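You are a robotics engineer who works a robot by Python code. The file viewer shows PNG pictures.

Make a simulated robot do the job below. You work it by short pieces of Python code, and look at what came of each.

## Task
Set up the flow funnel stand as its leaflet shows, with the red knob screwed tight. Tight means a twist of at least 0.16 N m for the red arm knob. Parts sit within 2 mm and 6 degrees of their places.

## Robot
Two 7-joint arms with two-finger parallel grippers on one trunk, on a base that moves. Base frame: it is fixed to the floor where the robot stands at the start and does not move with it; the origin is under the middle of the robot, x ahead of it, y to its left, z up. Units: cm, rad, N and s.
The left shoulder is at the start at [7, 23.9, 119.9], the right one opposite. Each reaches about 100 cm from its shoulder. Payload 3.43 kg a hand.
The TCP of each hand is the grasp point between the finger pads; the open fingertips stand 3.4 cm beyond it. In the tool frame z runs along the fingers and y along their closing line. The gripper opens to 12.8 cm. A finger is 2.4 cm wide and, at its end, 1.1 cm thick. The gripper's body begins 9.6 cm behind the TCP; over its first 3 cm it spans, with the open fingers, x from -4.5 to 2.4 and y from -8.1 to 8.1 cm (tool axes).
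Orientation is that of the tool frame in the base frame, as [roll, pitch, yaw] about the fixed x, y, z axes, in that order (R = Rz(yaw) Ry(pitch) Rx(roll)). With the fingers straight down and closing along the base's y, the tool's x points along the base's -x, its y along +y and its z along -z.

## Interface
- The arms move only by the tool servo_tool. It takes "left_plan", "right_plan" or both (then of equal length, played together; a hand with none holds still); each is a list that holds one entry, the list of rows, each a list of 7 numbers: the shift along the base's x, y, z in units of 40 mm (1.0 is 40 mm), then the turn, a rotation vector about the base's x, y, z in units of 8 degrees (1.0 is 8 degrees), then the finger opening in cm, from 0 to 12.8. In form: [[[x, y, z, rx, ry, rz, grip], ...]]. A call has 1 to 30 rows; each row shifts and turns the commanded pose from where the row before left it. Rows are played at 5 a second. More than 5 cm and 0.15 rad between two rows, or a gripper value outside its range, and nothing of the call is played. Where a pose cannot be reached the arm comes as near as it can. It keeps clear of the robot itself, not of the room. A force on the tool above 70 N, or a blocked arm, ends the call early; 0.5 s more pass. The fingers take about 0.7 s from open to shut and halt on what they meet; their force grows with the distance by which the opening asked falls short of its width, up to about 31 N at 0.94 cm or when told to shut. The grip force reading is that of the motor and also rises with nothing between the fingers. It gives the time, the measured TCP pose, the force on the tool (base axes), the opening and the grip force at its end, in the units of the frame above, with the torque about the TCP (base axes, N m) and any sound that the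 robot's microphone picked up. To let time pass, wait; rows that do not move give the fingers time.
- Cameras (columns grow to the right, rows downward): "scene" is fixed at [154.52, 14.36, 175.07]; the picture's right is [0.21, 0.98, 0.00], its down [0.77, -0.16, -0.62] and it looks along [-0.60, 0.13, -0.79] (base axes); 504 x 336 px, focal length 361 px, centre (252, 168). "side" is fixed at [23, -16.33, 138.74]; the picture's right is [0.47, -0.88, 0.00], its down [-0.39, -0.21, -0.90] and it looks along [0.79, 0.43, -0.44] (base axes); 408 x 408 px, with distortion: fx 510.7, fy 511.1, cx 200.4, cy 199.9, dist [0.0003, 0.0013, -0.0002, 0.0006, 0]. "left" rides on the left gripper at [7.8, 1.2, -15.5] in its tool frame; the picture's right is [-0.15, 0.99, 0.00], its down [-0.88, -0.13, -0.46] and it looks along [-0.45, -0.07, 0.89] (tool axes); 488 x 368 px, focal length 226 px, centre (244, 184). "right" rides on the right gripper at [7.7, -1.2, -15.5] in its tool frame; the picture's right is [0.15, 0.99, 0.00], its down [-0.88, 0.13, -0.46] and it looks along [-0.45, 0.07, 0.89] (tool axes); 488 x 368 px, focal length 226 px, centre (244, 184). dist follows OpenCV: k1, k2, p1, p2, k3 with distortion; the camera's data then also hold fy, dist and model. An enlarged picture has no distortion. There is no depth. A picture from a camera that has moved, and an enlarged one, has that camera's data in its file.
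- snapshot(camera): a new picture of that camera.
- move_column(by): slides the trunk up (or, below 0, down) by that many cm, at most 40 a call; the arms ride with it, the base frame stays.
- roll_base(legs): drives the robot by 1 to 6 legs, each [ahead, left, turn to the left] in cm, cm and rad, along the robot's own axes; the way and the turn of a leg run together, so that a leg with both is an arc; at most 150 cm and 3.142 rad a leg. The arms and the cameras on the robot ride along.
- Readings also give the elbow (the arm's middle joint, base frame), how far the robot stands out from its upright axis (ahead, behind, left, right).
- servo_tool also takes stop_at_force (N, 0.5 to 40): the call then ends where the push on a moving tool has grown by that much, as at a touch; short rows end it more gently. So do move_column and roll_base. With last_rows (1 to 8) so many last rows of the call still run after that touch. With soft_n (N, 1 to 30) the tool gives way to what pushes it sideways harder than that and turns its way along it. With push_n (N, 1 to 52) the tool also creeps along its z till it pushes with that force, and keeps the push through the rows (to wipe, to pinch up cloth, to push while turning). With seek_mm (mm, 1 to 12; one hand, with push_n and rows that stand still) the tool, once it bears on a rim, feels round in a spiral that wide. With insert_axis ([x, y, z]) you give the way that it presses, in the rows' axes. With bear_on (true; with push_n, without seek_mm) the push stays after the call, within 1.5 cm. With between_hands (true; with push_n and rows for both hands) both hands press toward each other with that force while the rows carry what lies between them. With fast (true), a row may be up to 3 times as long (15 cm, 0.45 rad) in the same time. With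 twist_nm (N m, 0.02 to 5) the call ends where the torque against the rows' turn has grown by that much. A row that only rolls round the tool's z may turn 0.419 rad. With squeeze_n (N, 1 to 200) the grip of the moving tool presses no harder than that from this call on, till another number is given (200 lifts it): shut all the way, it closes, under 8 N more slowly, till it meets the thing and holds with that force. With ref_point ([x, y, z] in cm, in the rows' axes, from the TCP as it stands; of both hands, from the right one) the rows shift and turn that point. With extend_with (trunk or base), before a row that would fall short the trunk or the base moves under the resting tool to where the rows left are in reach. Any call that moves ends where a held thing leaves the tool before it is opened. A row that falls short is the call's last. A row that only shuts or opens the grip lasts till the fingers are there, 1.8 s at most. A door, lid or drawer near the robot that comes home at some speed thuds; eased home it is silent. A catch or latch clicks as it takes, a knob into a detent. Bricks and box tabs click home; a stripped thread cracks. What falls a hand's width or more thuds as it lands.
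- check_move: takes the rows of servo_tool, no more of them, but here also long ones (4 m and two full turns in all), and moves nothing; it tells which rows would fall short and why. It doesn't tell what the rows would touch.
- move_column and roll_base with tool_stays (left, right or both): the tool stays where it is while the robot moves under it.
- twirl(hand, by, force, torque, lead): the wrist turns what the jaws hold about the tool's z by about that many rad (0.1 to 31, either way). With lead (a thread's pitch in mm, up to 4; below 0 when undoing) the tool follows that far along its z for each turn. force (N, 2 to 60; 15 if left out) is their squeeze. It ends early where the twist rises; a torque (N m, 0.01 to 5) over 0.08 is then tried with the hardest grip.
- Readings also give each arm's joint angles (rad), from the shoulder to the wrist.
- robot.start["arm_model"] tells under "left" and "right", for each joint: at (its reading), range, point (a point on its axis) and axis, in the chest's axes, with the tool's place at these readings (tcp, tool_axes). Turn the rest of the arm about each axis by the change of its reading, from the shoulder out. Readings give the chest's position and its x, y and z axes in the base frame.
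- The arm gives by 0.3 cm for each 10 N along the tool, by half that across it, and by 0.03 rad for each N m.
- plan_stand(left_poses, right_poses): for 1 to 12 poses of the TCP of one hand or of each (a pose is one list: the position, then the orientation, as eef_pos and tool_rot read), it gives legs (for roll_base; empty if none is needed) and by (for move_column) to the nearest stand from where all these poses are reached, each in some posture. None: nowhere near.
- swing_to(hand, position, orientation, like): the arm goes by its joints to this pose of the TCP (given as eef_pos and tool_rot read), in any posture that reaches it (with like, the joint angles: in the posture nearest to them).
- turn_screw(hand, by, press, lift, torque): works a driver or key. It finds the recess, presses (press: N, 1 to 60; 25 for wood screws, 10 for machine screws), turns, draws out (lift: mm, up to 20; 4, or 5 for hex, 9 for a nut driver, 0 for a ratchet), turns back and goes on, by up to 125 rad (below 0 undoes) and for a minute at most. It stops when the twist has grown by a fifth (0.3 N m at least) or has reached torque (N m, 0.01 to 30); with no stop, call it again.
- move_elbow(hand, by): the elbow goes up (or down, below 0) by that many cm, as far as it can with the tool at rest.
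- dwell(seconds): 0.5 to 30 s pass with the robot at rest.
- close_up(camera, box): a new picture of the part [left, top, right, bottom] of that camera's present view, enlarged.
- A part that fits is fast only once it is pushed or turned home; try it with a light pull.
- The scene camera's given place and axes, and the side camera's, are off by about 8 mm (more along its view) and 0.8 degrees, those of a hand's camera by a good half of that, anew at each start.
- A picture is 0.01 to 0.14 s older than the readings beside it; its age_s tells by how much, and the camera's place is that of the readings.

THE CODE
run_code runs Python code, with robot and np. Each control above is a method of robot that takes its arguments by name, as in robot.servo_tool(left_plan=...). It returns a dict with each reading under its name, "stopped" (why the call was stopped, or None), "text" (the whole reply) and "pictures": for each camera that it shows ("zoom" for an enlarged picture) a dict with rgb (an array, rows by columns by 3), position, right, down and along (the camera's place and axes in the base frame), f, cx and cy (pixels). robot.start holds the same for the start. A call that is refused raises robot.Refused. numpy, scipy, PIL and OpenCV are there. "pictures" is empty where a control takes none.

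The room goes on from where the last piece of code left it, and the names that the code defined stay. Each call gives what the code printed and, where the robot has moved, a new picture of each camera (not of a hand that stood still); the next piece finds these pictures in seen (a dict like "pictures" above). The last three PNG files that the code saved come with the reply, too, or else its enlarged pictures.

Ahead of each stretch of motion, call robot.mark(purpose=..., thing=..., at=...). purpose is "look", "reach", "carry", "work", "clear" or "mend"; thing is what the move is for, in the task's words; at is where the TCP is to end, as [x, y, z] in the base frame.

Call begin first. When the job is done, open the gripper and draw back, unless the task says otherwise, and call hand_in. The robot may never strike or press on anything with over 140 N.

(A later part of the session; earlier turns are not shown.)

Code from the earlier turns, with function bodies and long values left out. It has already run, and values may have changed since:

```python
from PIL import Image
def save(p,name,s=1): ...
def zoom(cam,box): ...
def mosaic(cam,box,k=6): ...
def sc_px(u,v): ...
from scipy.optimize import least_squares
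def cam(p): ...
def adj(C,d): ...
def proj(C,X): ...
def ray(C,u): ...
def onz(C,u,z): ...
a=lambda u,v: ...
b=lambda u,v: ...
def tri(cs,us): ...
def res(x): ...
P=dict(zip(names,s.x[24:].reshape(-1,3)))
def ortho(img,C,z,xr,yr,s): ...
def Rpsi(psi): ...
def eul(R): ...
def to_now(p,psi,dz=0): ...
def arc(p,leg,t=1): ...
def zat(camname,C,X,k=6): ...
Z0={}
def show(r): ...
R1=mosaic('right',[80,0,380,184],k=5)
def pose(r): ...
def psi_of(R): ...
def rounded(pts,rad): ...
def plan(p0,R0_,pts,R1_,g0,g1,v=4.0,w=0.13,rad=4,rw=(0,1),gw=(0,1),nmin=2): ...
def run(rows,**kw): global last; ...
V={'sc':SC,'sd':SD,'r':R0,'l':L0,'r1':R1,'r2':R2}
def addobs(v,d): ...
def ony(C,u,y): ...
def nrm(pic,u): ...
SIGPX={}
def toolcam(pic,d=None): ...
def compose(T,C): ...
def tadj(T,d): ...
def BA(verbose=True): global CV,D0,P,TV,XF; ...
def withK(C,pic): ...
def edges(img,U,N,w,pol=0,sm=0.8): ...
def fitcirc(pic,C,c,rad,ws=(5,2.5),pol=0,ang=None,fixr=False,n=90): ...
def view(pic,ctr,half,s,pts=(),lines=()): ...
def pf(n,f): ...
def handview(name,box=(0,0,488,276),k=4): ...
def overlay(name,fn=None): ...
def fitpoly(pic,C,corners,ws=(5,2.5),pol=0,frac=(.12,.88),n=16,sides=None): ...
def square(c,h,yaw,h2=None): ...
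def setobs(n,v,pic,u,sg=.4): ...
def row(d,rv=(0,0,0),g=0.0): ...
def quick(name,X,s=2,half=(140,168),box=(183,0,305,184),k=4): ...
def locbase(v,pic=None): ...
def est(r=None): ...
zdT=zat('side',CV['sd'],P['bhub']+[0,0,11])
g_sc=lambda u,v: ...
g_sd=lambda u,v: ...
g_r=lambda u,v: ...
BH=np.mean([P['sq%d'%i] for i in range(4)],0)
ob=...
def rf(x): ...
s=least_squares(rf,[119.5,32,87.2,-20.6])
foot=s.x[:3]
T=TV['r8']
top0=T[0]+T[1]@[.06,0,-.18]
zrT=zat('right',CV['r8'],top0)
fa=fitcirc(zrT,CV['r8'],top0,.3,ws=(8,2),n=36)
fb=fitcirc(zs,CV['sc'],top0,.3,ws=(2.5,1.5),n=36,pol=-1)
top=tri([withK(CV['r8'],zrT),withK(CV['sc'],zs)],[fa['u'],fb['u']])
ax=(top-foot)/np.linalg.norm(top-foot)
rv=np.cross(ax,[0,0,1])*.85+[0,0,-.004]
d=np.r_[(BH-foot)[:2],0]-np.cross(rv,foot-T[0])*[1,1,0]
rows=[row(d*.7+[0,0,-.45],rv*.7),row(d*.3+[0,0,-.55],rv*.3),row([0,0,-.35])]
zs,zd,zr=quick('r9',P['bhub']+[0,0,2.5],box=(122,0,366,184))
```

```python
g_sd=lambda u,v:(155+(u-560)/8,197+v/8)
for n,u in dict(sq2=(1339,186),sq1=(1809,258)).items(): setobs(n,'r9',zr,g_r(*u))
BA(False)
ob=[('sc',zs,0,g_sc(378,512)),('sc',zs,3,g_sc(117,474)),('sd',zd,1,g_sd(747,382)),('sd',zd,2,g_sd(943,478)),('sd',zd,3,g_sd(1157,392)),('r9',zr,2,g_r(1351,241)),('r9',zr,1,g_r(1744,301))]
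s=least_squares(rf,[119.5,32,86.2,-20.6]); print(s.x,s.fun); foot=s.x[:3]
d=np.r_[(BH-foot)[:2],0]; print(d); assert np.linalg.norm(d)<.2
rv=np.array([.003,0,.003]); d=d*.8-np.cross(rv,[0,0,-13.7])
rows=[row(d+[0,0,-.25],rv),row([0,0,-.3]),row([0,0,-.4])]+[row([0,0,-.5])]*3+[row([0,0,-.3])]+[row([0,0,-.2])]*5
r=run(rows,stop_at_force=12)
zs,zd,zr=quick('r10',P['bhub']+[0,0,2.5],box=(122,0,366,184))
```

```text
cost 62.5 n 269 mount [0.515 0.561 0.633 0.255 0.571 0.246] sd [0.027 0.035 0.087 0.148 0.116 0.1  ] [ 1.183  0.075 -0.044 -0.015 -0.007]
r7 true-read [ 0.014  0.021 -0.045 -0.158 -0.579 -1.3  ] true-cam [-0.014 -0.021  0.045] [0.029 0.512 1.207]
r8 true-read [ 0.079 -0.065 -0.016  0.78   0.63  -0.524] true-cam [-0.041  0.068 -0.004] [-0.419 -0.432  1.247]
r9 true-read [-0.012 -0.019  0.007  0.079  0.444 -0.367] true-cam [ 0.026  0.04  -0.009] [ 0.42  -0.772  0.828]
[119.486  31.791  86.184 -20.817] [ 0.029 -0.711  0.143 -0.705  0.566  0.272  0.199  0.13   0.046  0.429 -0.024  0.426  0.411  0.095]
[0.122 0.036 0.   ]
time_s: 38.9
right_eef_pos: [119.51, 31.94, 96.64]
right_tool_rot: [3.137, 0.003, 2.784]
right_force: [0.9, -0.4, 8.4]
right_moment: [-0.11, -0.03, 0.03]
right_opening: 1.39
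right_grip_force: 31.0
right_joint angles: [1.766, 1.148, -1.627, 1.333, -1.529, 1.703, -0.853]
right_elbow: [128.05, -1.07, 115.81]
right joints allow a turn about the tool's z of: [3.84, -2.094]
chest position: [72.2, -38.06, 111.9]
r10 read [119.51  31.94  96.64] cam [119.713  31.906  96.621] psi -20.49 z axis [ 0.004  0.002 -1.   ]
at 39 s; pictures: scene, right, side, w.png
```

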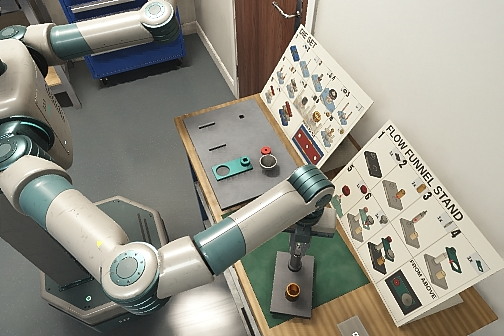

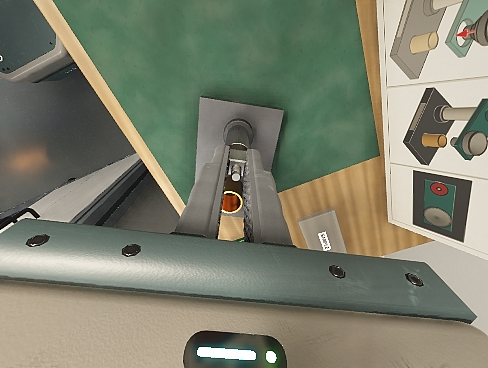

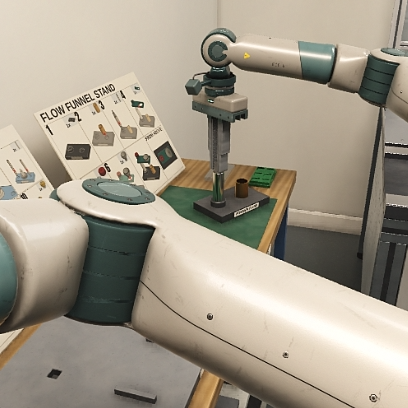

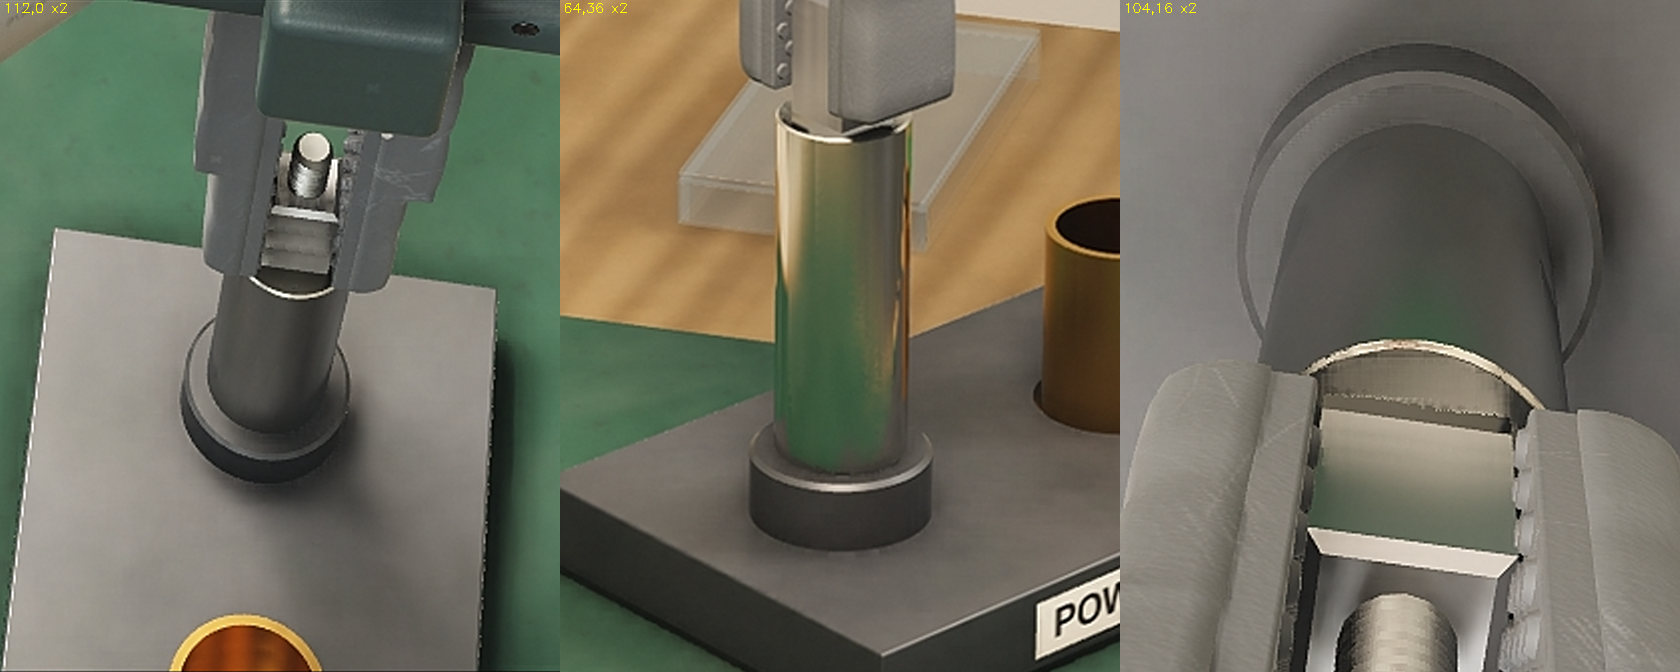

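```python
robot.mark(purpose='clear',thing='post',at=[119.6,31.9,96.6])
r=run([row([0,0,.25],g=3.2),row([0,0,0],g=3.2)])
uu=np.array([np.cos(np.radians(11.3)),np.sin(np.radians(11.3)),0]); vv=np.cross([0,0,1],uu)
ga=P['hub']-0.7*vv
robot.mark(purpose='reach',thing='arm',at=[float(ga[0]),float(ga[1]),87.05])
p,Rm=est()
rows=plan(p,Rm,[[p[0],p[1],104],[ga[0]+.2,ga[1],97],[ga[0]+.2,ga[1],90.5]],Rpsi(-78.7),3.2,7.2,v=4.3,rad=[3.5,4],rw=(.14,.9),gw=(.3,.7)); print(len(rows),np.cumsum(np.array(rows)[:5,:3]*4,0))
r=run(rows)
handview('r11'); overlay('r11')
zs=zat('scene',CV['sc'],BH+[0,0,6]); zd=zat('side',CV['sd'],BH+[0,0,6]); PZ=(zs,zd)
Image.fromarray(np.hstack([view(q,(q['rgb'].shape[1]/2,q['rgb'].shape[0]/2),(100,200),2.5) for q in(zs,zd)])).save('w.png')
```

```text
time_s: 40.1
right_eef_pos: [119.51, 31.84, 96.4]
right_tool_rot: [3.139, 0.001, 2.784]
right_force: [0.1, 0.8, 0.4]
right_moment: [0.0, -0.02, 0.03]
right_opening: 3.18
right_grip_force: 0.0
right_joint angles: [1.763, 1.15, -1.627, 1.337, -1.527, 1.702, -0.852]
right_elbow: [128.18, -0.93, 115.87]
right joints allow a turn about the tool's z of: [3.84, -2.094]
chest position: [72.37, -38.0, 111.87]
15 [[ 0.     0.     0.676]
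 [ 0.     0.     2.705]
 [-0.387 -0.072  6.025]
 [-3.973 -0.741  6.879]
 [-7.891 -1.472  6.119]]
time_s: 44.3
right_eef_pos: [83.76, 24.96, 90.62]
right_tool_rot: [3.137, 0.004, 1.765]
right_force: [0.3, -0.4, 0.4]
right_moment: [-0.01, 0.02, -0.03]
right_opening: 7.18
right_grip_force: 0.1
right_joint angles: [1.7, 0.73, -1.689, 1.799, -1.487, 1.52, 1.044]
right_elbow: [114.18, 10.42, 116.07]
right joints allow a turn about the tool's z of: [1.92, -4.014]
chest position: [72.14, -37.97, 111.89]
r11 read [83.76 24.96 90.62] cam [83.802 24.966 90.561] psi -78.93 z axis [ 0.005 -0.002 -1.   ]
at 44 s; pictures: scene, right, side, r11.png, w.png
```

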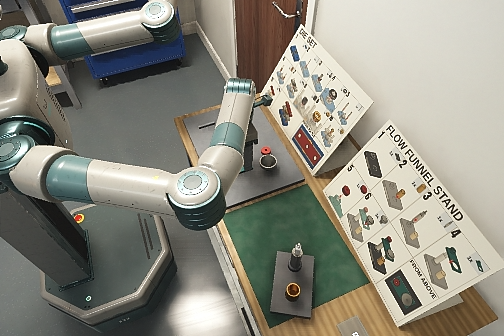

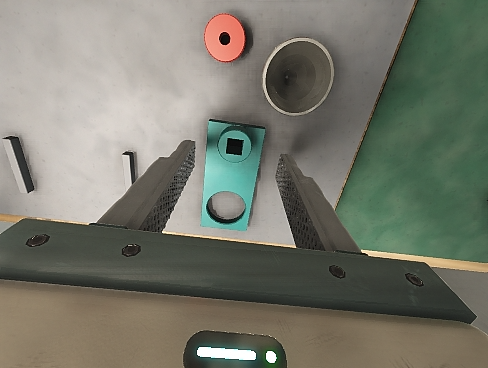

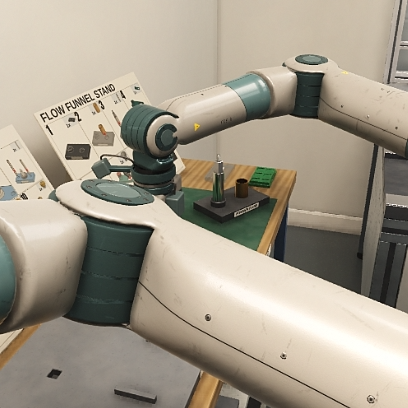

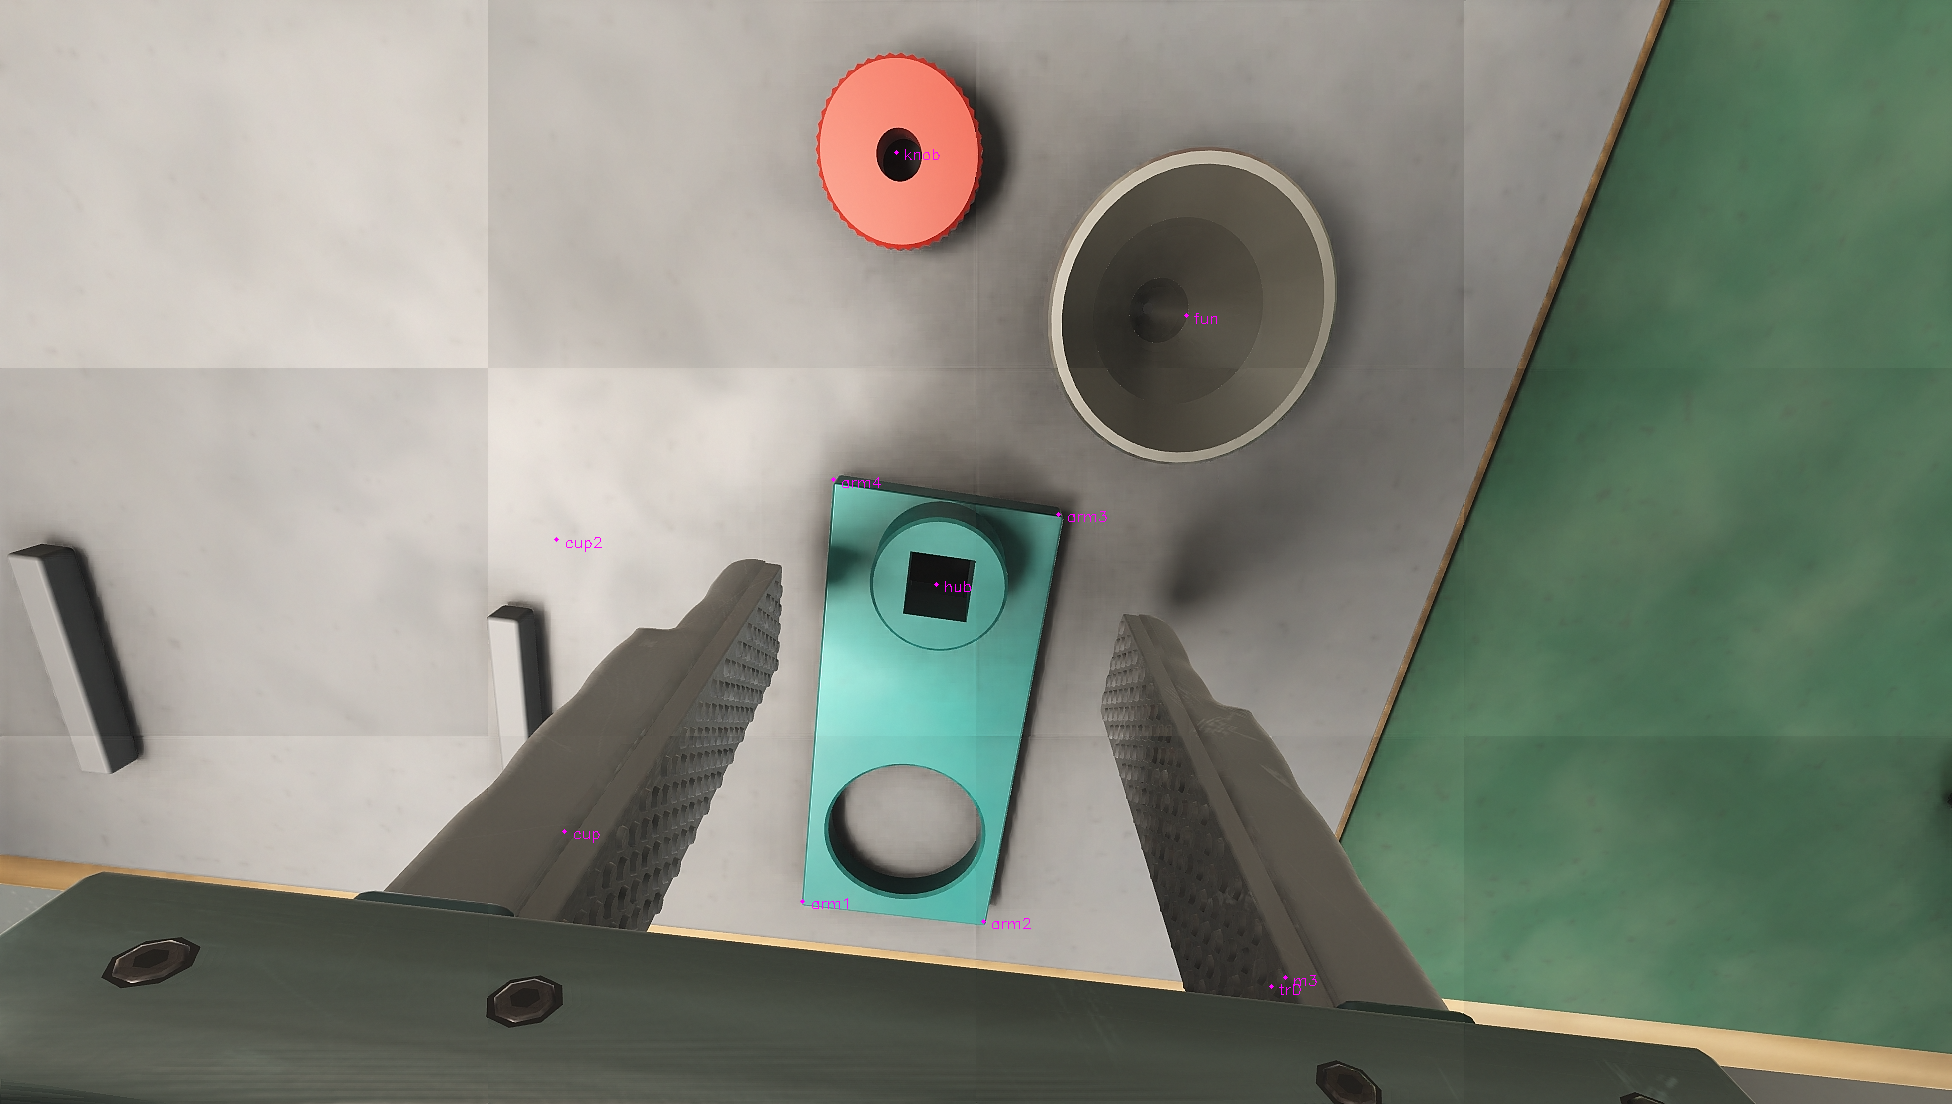

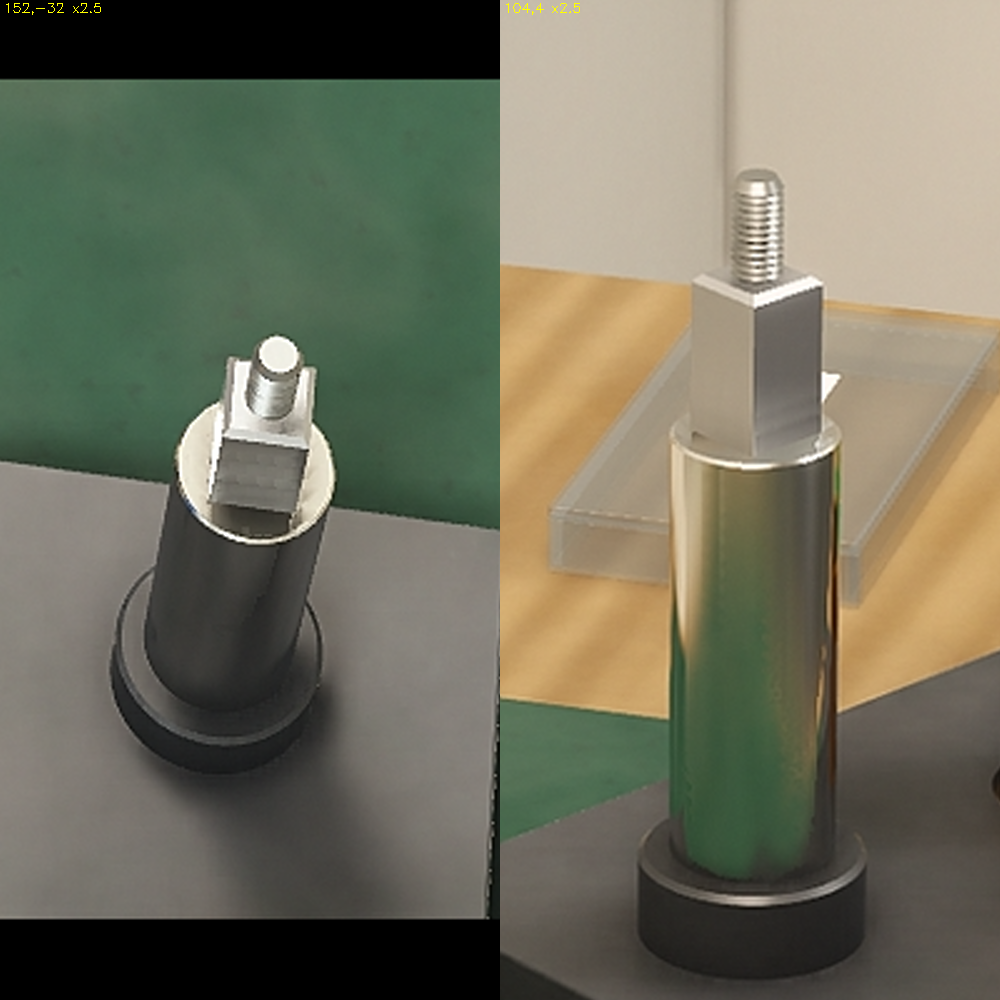

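```python
v='r11'; pic=V[v]
f=fitpoly(pic,CV[v],square(P['hub'],.725,11.3),ws=(5,1.5),pol=1); print(v,f['c'],f['ang'],f['len']); setobs('hub',v,pic,f['u'])
f=fitcirc(pic,CV[v],P['knob'],.43,ws=(5,1.5),pol=1,n=36); pf(v,f); setobs('knob',v,pic,f['u'])
addobs(v,dict(arm1=(803,905),arm2=(985,925),arm3=(1062,518),arm4=(834,483)))
ims=[]
for v_,pic_ in((v,pic),('r1',R1),('sc',Z0['sc','fun'])):
    f=fitcirc(pic_,CV[v_],P['fun'],2.32,ws=(5,1.5),pol=1); pf(v_,f); setobs('fun',v_,pic_,f['u'])
for k in('sd','r','l'): SIGPX['fun',k]=2
BA(['hub','knob','fun','arm1','arm2','arm3','arm4','trC','trD'])
BH=np.mean([P['sq%d'%i] for i in range(4)],0); print('socket',BH)
f=fitpoly(pic,CV[v],[P['arm%d'%i] for i in(1,2,3,4)],ws=(3,1.5)); print(f['Q'],f['ang'],f['len'])
f=fitcirc(pic,CV[v],np.r_[(P['hub']-7.7*vv)[:2],P['arm1'][2]],2.2,ws=(4,1.5),pol=1); pf('hole',f); print(np.linalg.norm((f['c']-P['hub'])[:2]))
pf('fun outer',fitcirc(pic,CV[v],P['fun']-[0,0,.06],2.58,ws=(2,1.5),pol=1)); pf('knob outer',fitcirc(pic,CV[v],P['knob']-[0,0,.06],1.6,ws=(3,2)))
zs,zd=PZ
Image.fromarray(np.hstack([view(zs,(258,145),(35,50),8),view(zd,(207,115),(40,50),8)])).save('w.png')
Image.fromarray(np.hstack([view(Z0['sd','knob'],(204,220),(80,80),4),view(Z0['sd','fun'],(204,210),(107,107),640/214)])).save('v.png')
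```

```text
r11 [83.304 25.73  86.156] [11.111 11.338 11.263 11.095] [1.462 1.458 1.456 1.454]
r11 [79.932 33.337 85.262] r 0.436 mad 0.000 n 36
r11 [86.091 32.597 86.936] r 2.471 mad 0.002 n 90
r1 [86.019 32.648 86.936] r 2.453 mad 0.002 n 90
sc [85.869 32.637 86.936] r 2.441 mad 0.000 n 90
cost 65.7 n 295 mount [0.516 0.564 0.647 0.275 0.556 0.247] sd [0.026 0.033 0.079 0.135 0.114 0.097] [ 1.181  0.071 -0.057  0.    -0.002]
r9 true-read [-0.014 -0.025  0.011  0.08   0.326 -0.352] true-cam [ 0.041  0.043 -0.011] [ 0.422 -0.889  0.842]
r10 true-read [ 0.09  -0.021 -0.009 -0.805  0.749 -0.079] true-cam [-0.09   0.021  0.009] [ 1.021 -0.071  0.107]
r11 true-read [-0.04   0.021 -0.101  1.441  1.111 -1.009] true-cam [-0.057 -0.002 -0.042] [-0.53  -0.084  0.915]
trC [92.525 43.059 83.466] {'sc': 1.1, 'sd': 0.1, 'r': 0.6, 'l': 1.7, 'r1': 0.4}
trD [97.962 15.701 83.457] {'sc': 0.8, 'sd': 1.1, 'r': 1.6, 'r2': 0.3}
knob [79.877 33.346 85.275] {'sc': 0.2, 'sd': 0.3, 'r': 0.2, 'l': 0.6, 'r1': 0.1, 'r11': 0.0}
fun [85.981 32.602 87.063] {'sc': 0.2, 'sd': 4.7, 'r': 1.8, 'l': 1.3, 'r1': 0.2, 'r11': 0.0}
hub [83.234 25.775 86.17 ] {'sc': 0.2, 'sd': 0.3, 'r': 0.0, 'l': 0.5, 'r1': 0.1, 'r2': 0.2, 'r11': 0.0}
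arm1 [82.695 14.886 84.518] {'sc': 1.5, 'sd': 2.0, 'r2': 1.1, 'r3': 0.6, 'r11': 0.4}
arm2 [87.915 15.924 84.509] {'sc': 1.7, 'sd': 1.1, 'l': 0.8, 'r2': 1.3, 'r3': 0.2, 'r11': 0.5}
arm3 [85.552 27.81  84.512] {'sc': 0.8, 'l': 1.6, 'r1': 1.1, 'r11': 0.4}
arm4 [80.32  26.815 84.523] {'sc': 0.8, 'sd': 3.0, 'r': 0.9, 'l': 2.6, 'r1': 0.7, 'r2': 0.4, 'r3': 0.7, 'r11': 0.3}
socket [119.604  31.82   85.565]
[[82.677 14.862 84.516]
 [87.908 15.915 84.516]
 [85.585 27.838 84.516]
 [80.332 26.799 84.516]] [11.384 11.026 11.188 11.117] [ 5.336 12.147  5.355 12.165]
hole [84.726 18.196 84.518] r 2.238 mad 0.001 n 90
7.723759436199206
fun outer [85.992 32.61  87.003] r 2.607 mad 0.002 n 84
knob outer [79.888 33.342 85.215] r 1.576 mad 0.011 n 90
at 44 s; pictures: w.png, v.png
```

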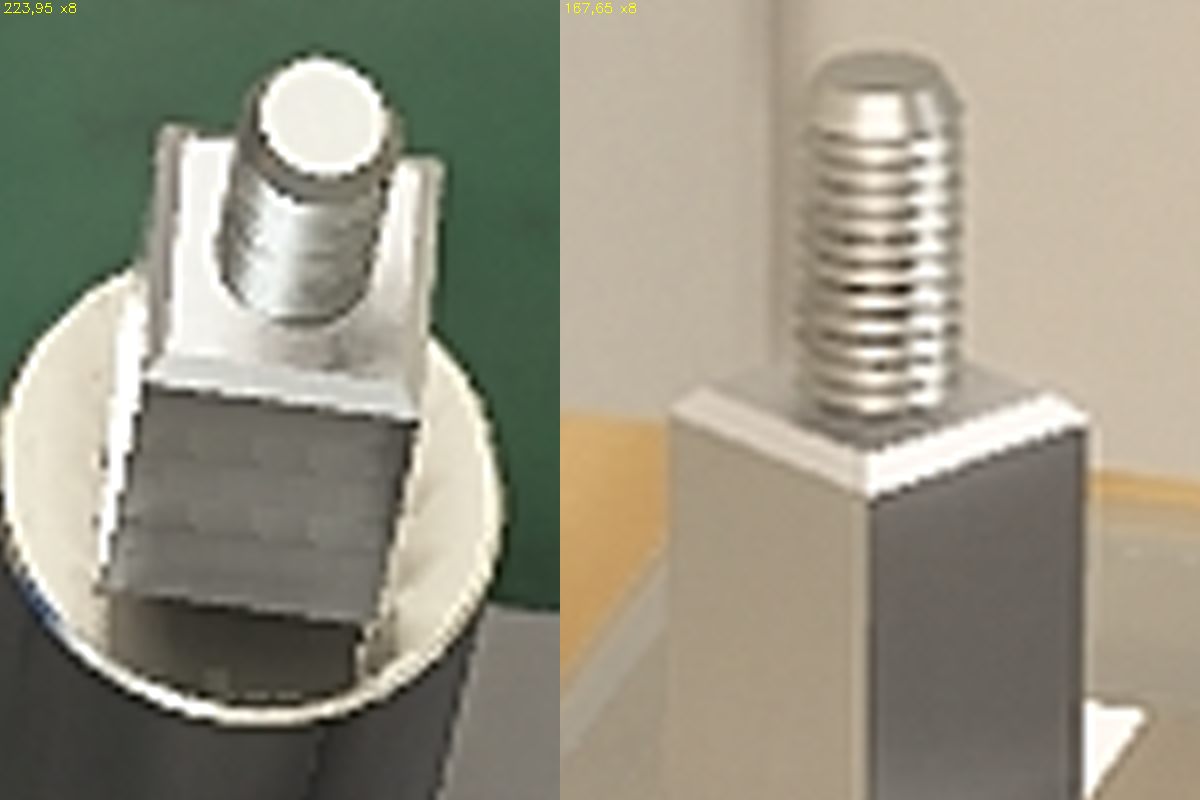

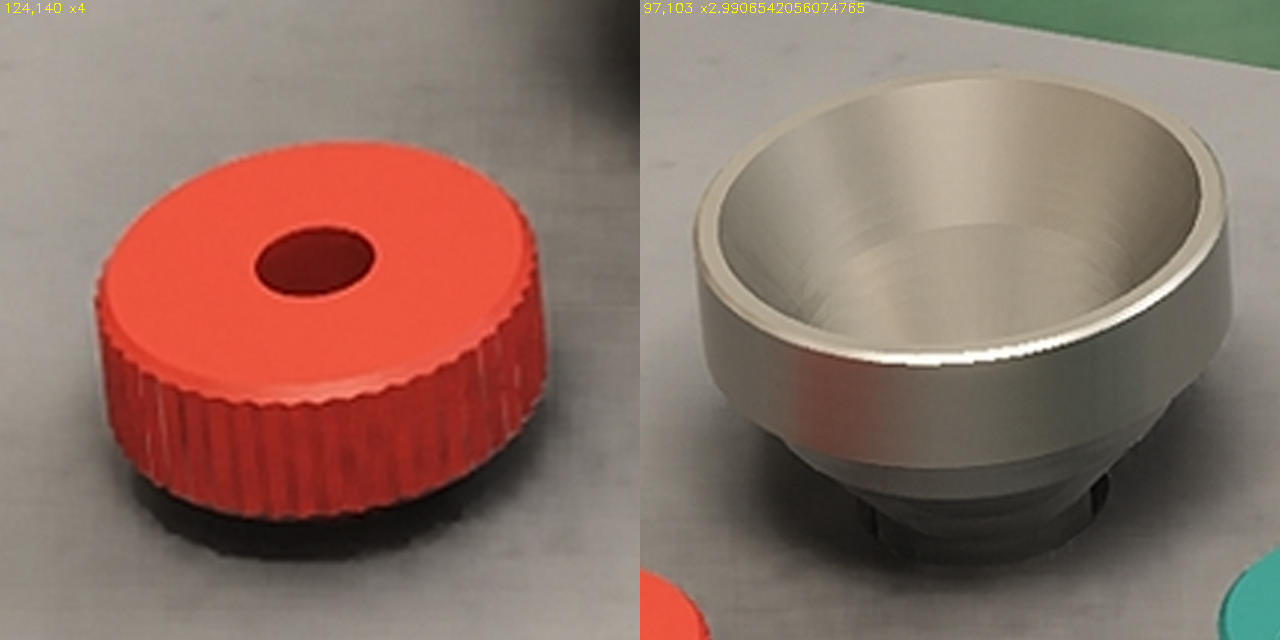

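```python
g_sc=lambda u,v:(223+u/8,95+v/8); g_sd=lambda u,v:(167+(u-560)/8,65+v/8)
ob=[('sc',zs,0,g_sc(418,422)),('sc',zs,3,g_sc(141,383)),('sc',zs,1,g_sc(446,158)),('sc',zs,2,g_sc(163,122)),('sd',zd,1,g_sd(669,412)),('sd',zd,2,g_sd(868,498)),('sd',zd,3,g_sd(1090,422))]
s=least_squares(rf,[119.5,32,95,-20.6]); print(s.x,s.fun); PSQ=s.x.copy()
PT=tri([withK(CV['sc'],zs),withK(CV['sd'],zd)],[g_sc(322,115),g_sd(884,71)]); print('stud top',PT)
ga=P['hub']-0.7*vv; p,Rm=TV['r11']
rows=plan(p,Rm,[[ga[0],ga[1],89.3],[ga[0],ga[1],87.05]],Rpsi(-78.75),7.2,7.2,v=1.2,rad=1,rw=(0,.5)); print(len(rows))
r=run(rows,stop_at_force=5)
handview('r12',(122,0,366,276)); overlay('r12')
```

```text
[119.581  31.813  95.079 -20.899] [ 0.457 -0.305 -0.144 -0.464 -0.371  0.582  0.114  0.15   0.102  0.101  0.118 -0.157 -0.152  0.074]
stud top [119.577  31.802  96.831]
6
time_s: 46.3
right_eef_pos: [83.34, 25.26, 87.03]
right_tool_rot: [3.137, 0.004, 1.765]
right_force: [-0.2, -0.2, 0.0]
right_moment: [0.05, 0.01, 0.04]
right_opening: 7.18
right_grip_force: 0.0
right_joint angles: [1.648, 0.719, -1.705, 1.791, -1.538, 1.478, 1.049]
right_elbow: [113.64, 10.71, 114.2]
right joints allow a turn about the tool's z of: [1.92, -4.014]
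chest position: [72.14, -37.97, 111.89]
r12 read [83.34 25.26 87.03] cam [83.329 25.117 87.068] psi -78.93 z axis [ 0.004 -0.003 -1.   ]
at 46 s; pictures: scene, right, side, r12.png
```

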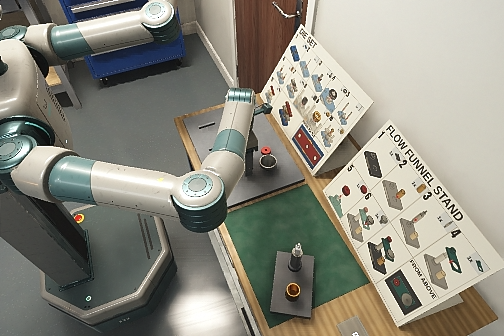

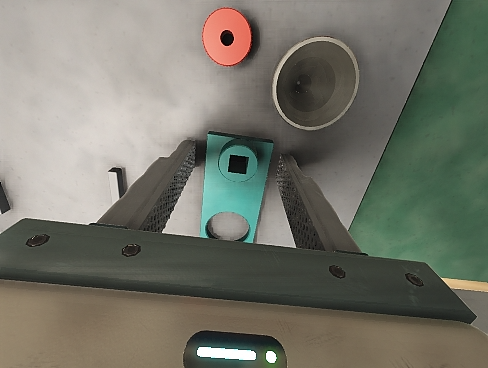

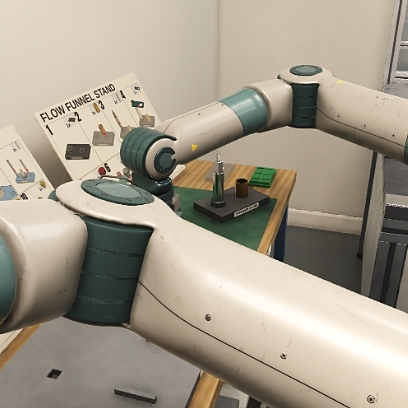

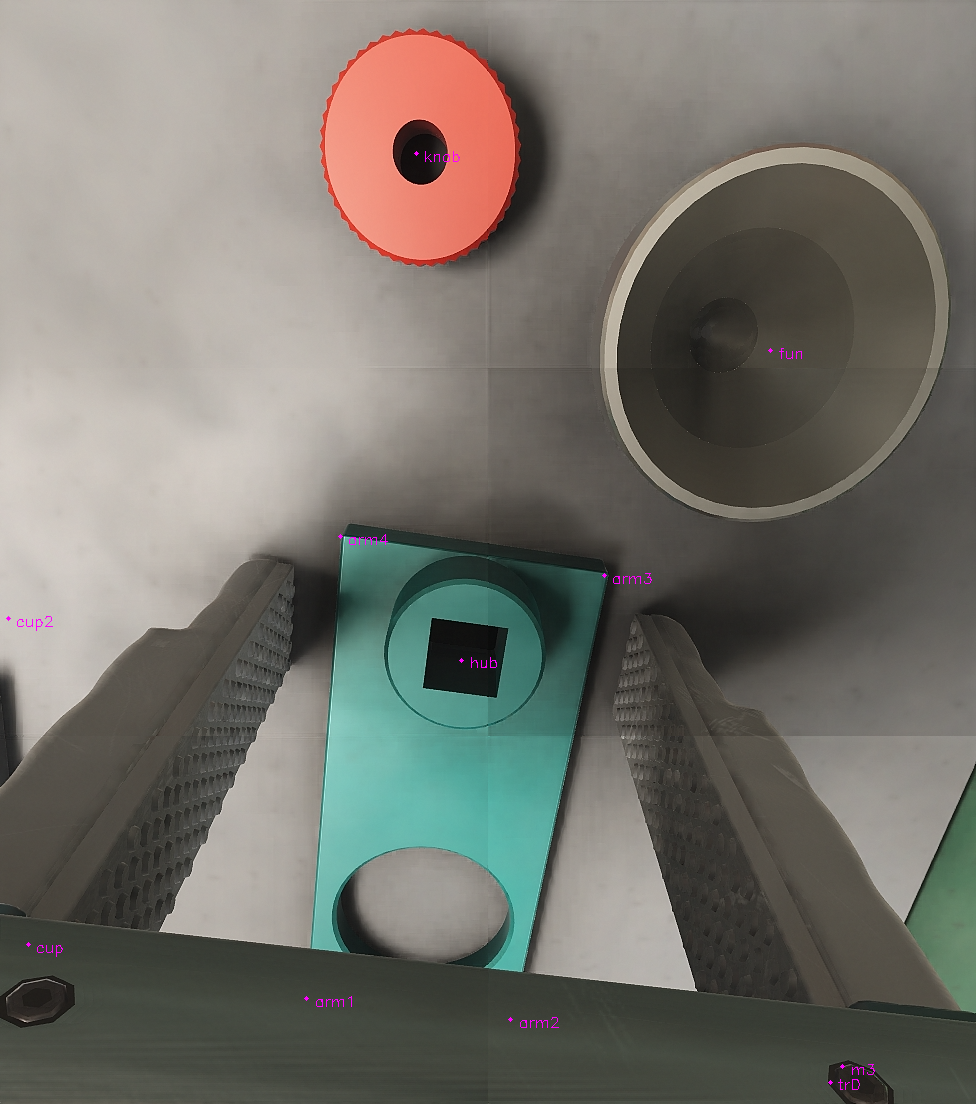

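```python
v='r12'; pic=V[v]
f=fitpoly(pic,CV[v],square(P['hub'],.725,11.3),ws=(7,1.5),pol=1); setobs('hub',v,pic,f['u'])
f=fitcirc(pic,CV[v],P['knob'],.43,ws=(7,1.5),pol=1,n=36); setobs('knob',v,pic,f['u'])
f=fitcirc(pic,CV[v],P['fun']+f['c']-P['knob'],2.44,ws=(5,1.5),pol=1); setobs('fun',v,pic,f['u']); pf('fun',f)
BA(['hub','knob','fun']); T=TV[v]; HUB_T=T[1].T@(P['hub']-T[0]); print('hub in tool',HUB_T)
r=run([row([0,0,0],g=0)])
assert 4.9<r['right_opening']<5.6
robot.mark(purpose='carry',thing='arm',at=[120.2,31.6,96.2])
p,Rm=est()
rows=plan(p,Rm,[[p[0],p[1],97],[106,29,104.5],[120.08,31.6,104.5],[120.08,31.6,101.3]],Rpsi(-20.7),0,0,v=4.2,rad=[6,6,2.8],rw=(.12,.85)); print(len(rows))
r=run(rows)
zs,zd,zr=quick('r13',PT+[0,0,.5],box=(122,0,366,276))
overlay('r13')
```

```text
fun [86.027 32.639 87.063] r 2.439 mad 0.001 n 90
cost 67.8 n 307 mount [0.514 0.563 0.668 0.276 0.556 0.252] sd [0.026 0.033 0.077 0.133 0.113 0.095] [ 1.179  0.066 -0.064  0.002 -0.005]
r10 true-read [ 0.087 -0.02  -0.01  -0.808  0.736 -0.079] true-cam [-0.087  0.02   0.01 ] [ 1.019 -0.084  0.107]
r11 true-read [-0.031  0.034 -0.109  1.452  1.016 -1.052] true-cam [-0.046  0.004 -0.047] [-0.519 -0.179  0.872]
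r12 true-read [-0.048 -0.096  0.038  0.573  1.917 -0.809] true-cam [-0.031  0.036  0.005] [-0.109 -1.285  1.15 ]
knob [79.889 33.351 85.247] {'sc': 0.3, 'sd': 0.3, 'r': 0.2, 'l': 0.6, 'r1': 0.1, 'r11': 0.0, 'r12': 0.1}
fun [85.992 32.607 87.037] {'sc': 0.2, 'sd': 4.7, 'r': 1.8, 'l': 1.3, 'r1': 0.2, 'r11': 0.0, 'r12': 0.0}
hub [83.245 25.779 86.142] {'sc': 0.2, 'sd': 0.3, 'r': 0.1, 'l': 0.5, 'r1': 0.1, 'r2': 0.2, 'r11': 0.0, 'r12': 0.0}
hub in tool [0.616 0.069 0.924]
time_s: 47.5
right_eef_pos: [83.38, 25.19, 87.0]
right_tool_rot: [3.14, 0.001, 1.769]
right_force: [0.1, -0.4, -0.3]
right_mean force: [0.01, -0.35, 0.21]
right_moment: [0.09, -0.04, 0.0]
right_opening: 5.35
right_grip_force: 30.9
right_joint angles: [1.644, 0.721, -1.703, 1.791, -1.536, 1.475, 1.04]
right_elbow: [114.02, 10.77, 114.03]
right joints allow a turn about the tool's z of: [1.92, -4.014]
chest position: [72.13, -37.97, 111.89]
15
time_s: 51.6
right_eef_pos: [119.98, 31.69, 101.34]
right_tool_rot: [-3.141, 0.002, 2.777]
right_force: [0.2, 0.2, -1.7]
right_moment: [0.02, 0.0, 0.01]
right_opening: 5.35
right_grip_force: 31.0
right_joint angles: [1.831, 1.133, -1.593, 1.297, -1.525, 1.803, -0.862]
right_elbow: [127.94, -0.87, 117.38]
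right joints allow a turn about the tool's z of: [3.84, -2.094]
chest position: [72.24, -38.12, 111.9]
r13 read [119.98  31.69 101.34] cam [119.923  31.443 101.282] psi -20.92 z axis [ 0.001 -0.001 -1.   ]
at 52 s; pictures: scene, right, side, w.png, r13.png
```

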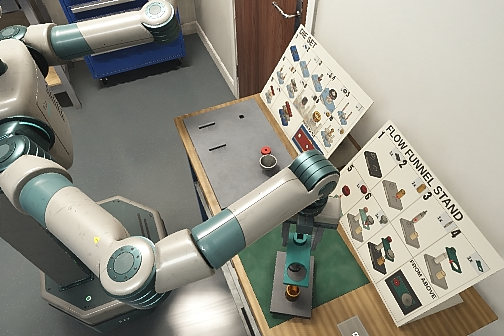

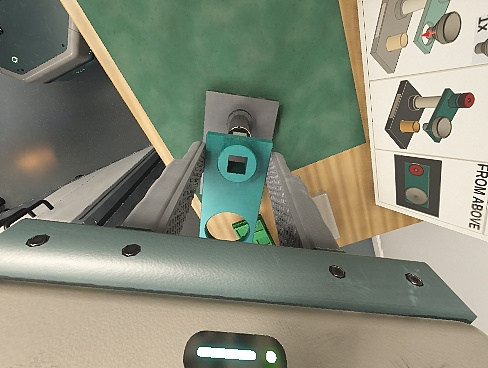

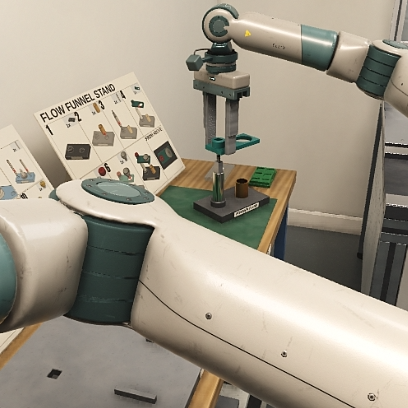

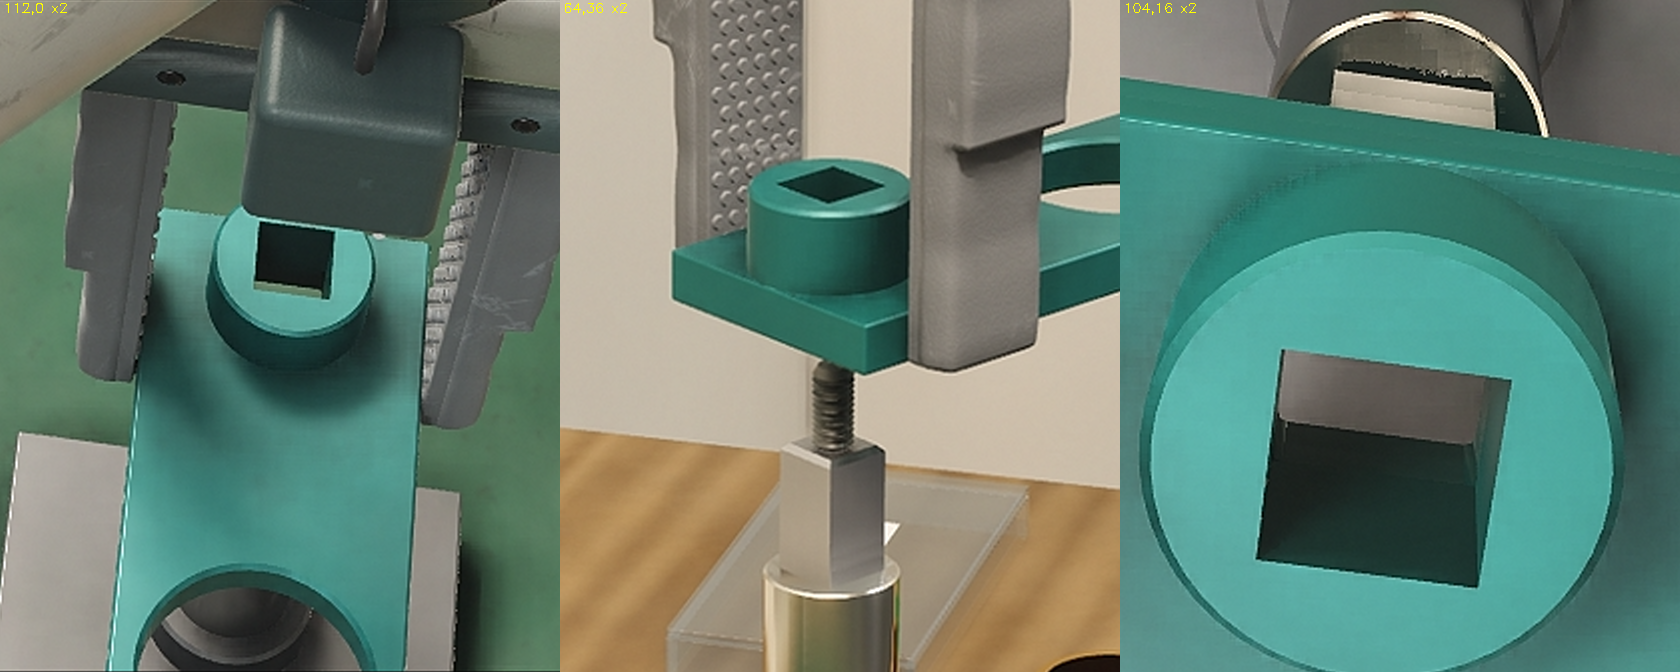

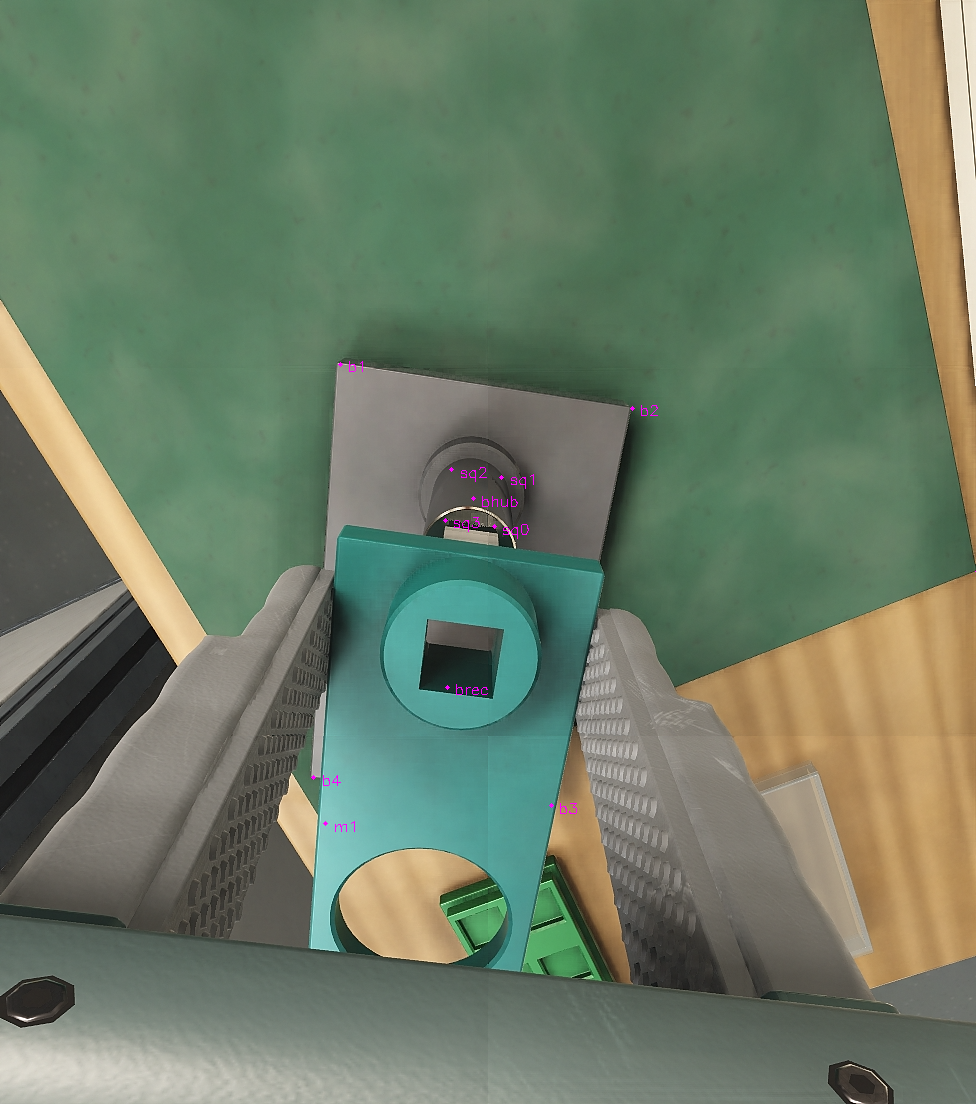

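```python
def meas_hub(v,zs,zd,zr):
    T=TV[v]; c=T[0]+T[1]@HUB_T; yaw=psi_of(T[1])
    fd=fitpoly(zd,CV['sd'],square(c,.725,yaw),ws=(4,1.5),pol=1,frac=(.2,.8))
    Ct=toolcam(zr); ft=fitpoly(zr,Ct,square(HUB_T,.725,0),ws=(8,2)); print('tool',ft['c'],ft['ang'],ft['len'])
    Cs,Cd=withK(CV['sc'],zs),withK(CV['sd'],zd)
    fc=fitcirc(zs,CV['sc'],c,1.42,ws=(3,1.5),pol=-1,ang=[(-130,80)])
    X=tri([Cs,Cd],[fc['u'],fd['u']]); print('hub',X,'side yaw',fd['ang'],'r',fc['r'],'by readings',c,'resid',proj(Cs,X)-fc['u'],proj(Cd,X)-fd['u'])
    Image.fromarray(np.hstack([view(zs,fc['u'],(50,50),5,[fc['E'],proj(Cs,square(X,.725,yaw))]),view(zd,fd['u'],(50,50),5,[fd['E']])])).save('v.png')
    return X,ft
HUB_T=np.array([.616,0,.924])
X,ft=meas_hub('r13',zs,zd,zr); print('offset',PSQ[:2]-X[:2])
zs2=zat('scene',CV['sc'],X+[7.2,-2.7,-1.6]); fh=fitcirc(zs2,CV['sc'],X+[7.21,-2.75,-1.65],2.24,ws=(2.5,1.5),pol=1); pf('hole',fh); d=fh['c']-X; print(np.degrees(np.arctan2(d[1],d[0])),np.hypot(d[0],d[1]))
```

```text
tool [ 0.579 -0.004  0.924] [-0.33  -0.311 -0.431 -0.306] [1.453 1.452 1.453 1.455]
hub [119.42   31.818 100.381] side yaw [-19.312 -20.924 -20.345 -20.924] r 1.4682054256464732 by readings [119.377  31.785 100.386] resid [ 0.262 -0.198] [0.313 0.129]
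offset [ 0.161 -0.004]
hole [126.619  29.109  98.731] r 2.237 mad 0.001 n 89
-20.616861134174925 7.691837154343465
at 52 s; pictures: v.png
```

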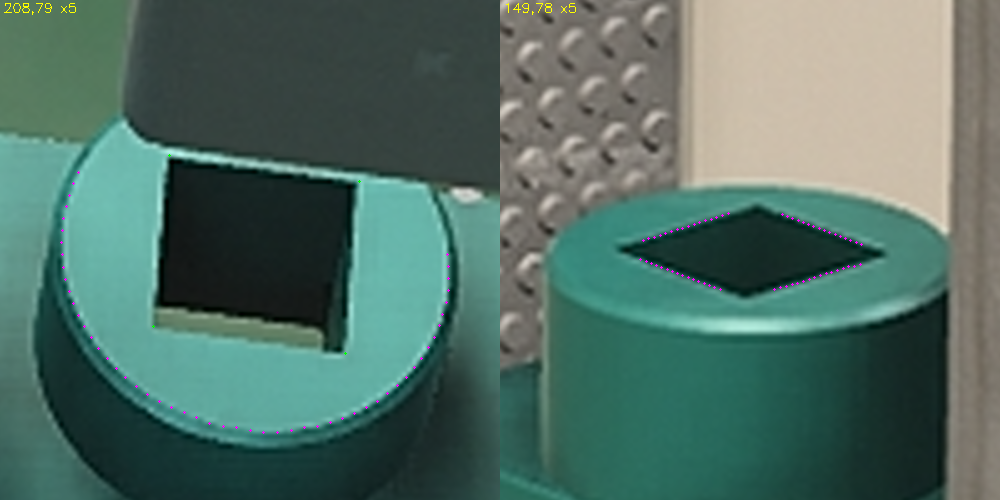

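```python
rows=[row([.10,0,-.4]),row([.06,0,-.5])]+[row([0,0,-.5])]*2+[row([0,0,-.3])]*3+[row([0,0,-.5])]*3+[row([0,0,-.3])]+[row([0,0,-.2])]*4
print(np.array(rows)[:,2].sum()*4)
r=run(rows,stop_at_force=10)
zs,zd,zr=quick('r14',PT+[0,0,-2],box=(122,0,366,276))
```

```text
-5.4
time_s: 55.0
right_eef_pos: [120.1, 31.64, 96.05]
right_tool_rot: [3.141, 0.002, 2.777]
right_force: [2.0, 0.0, 3.2]
right_moment: [0.04, -0.06, -0.01]
right_opening: 5.35
right_grip_force: 31.4
right_joint angles: [1.766, 1.157, -1.639, 1.333, -1.525, 1.693, -0.853]
right_elbow: [128.22, -1.06, 115.65]
right joints allow a turn about the tool's z of: [3.84, -2.094]
chest position: [72.28, -38.1, 112.05]
r14 read [120.1   31.64  96.05] cam [120.126  31.607  96.091] psi -20.92 z axis [ 0.002  0.    -1.   ]
at 55 s; pictures: scene, right, side, w.png
```

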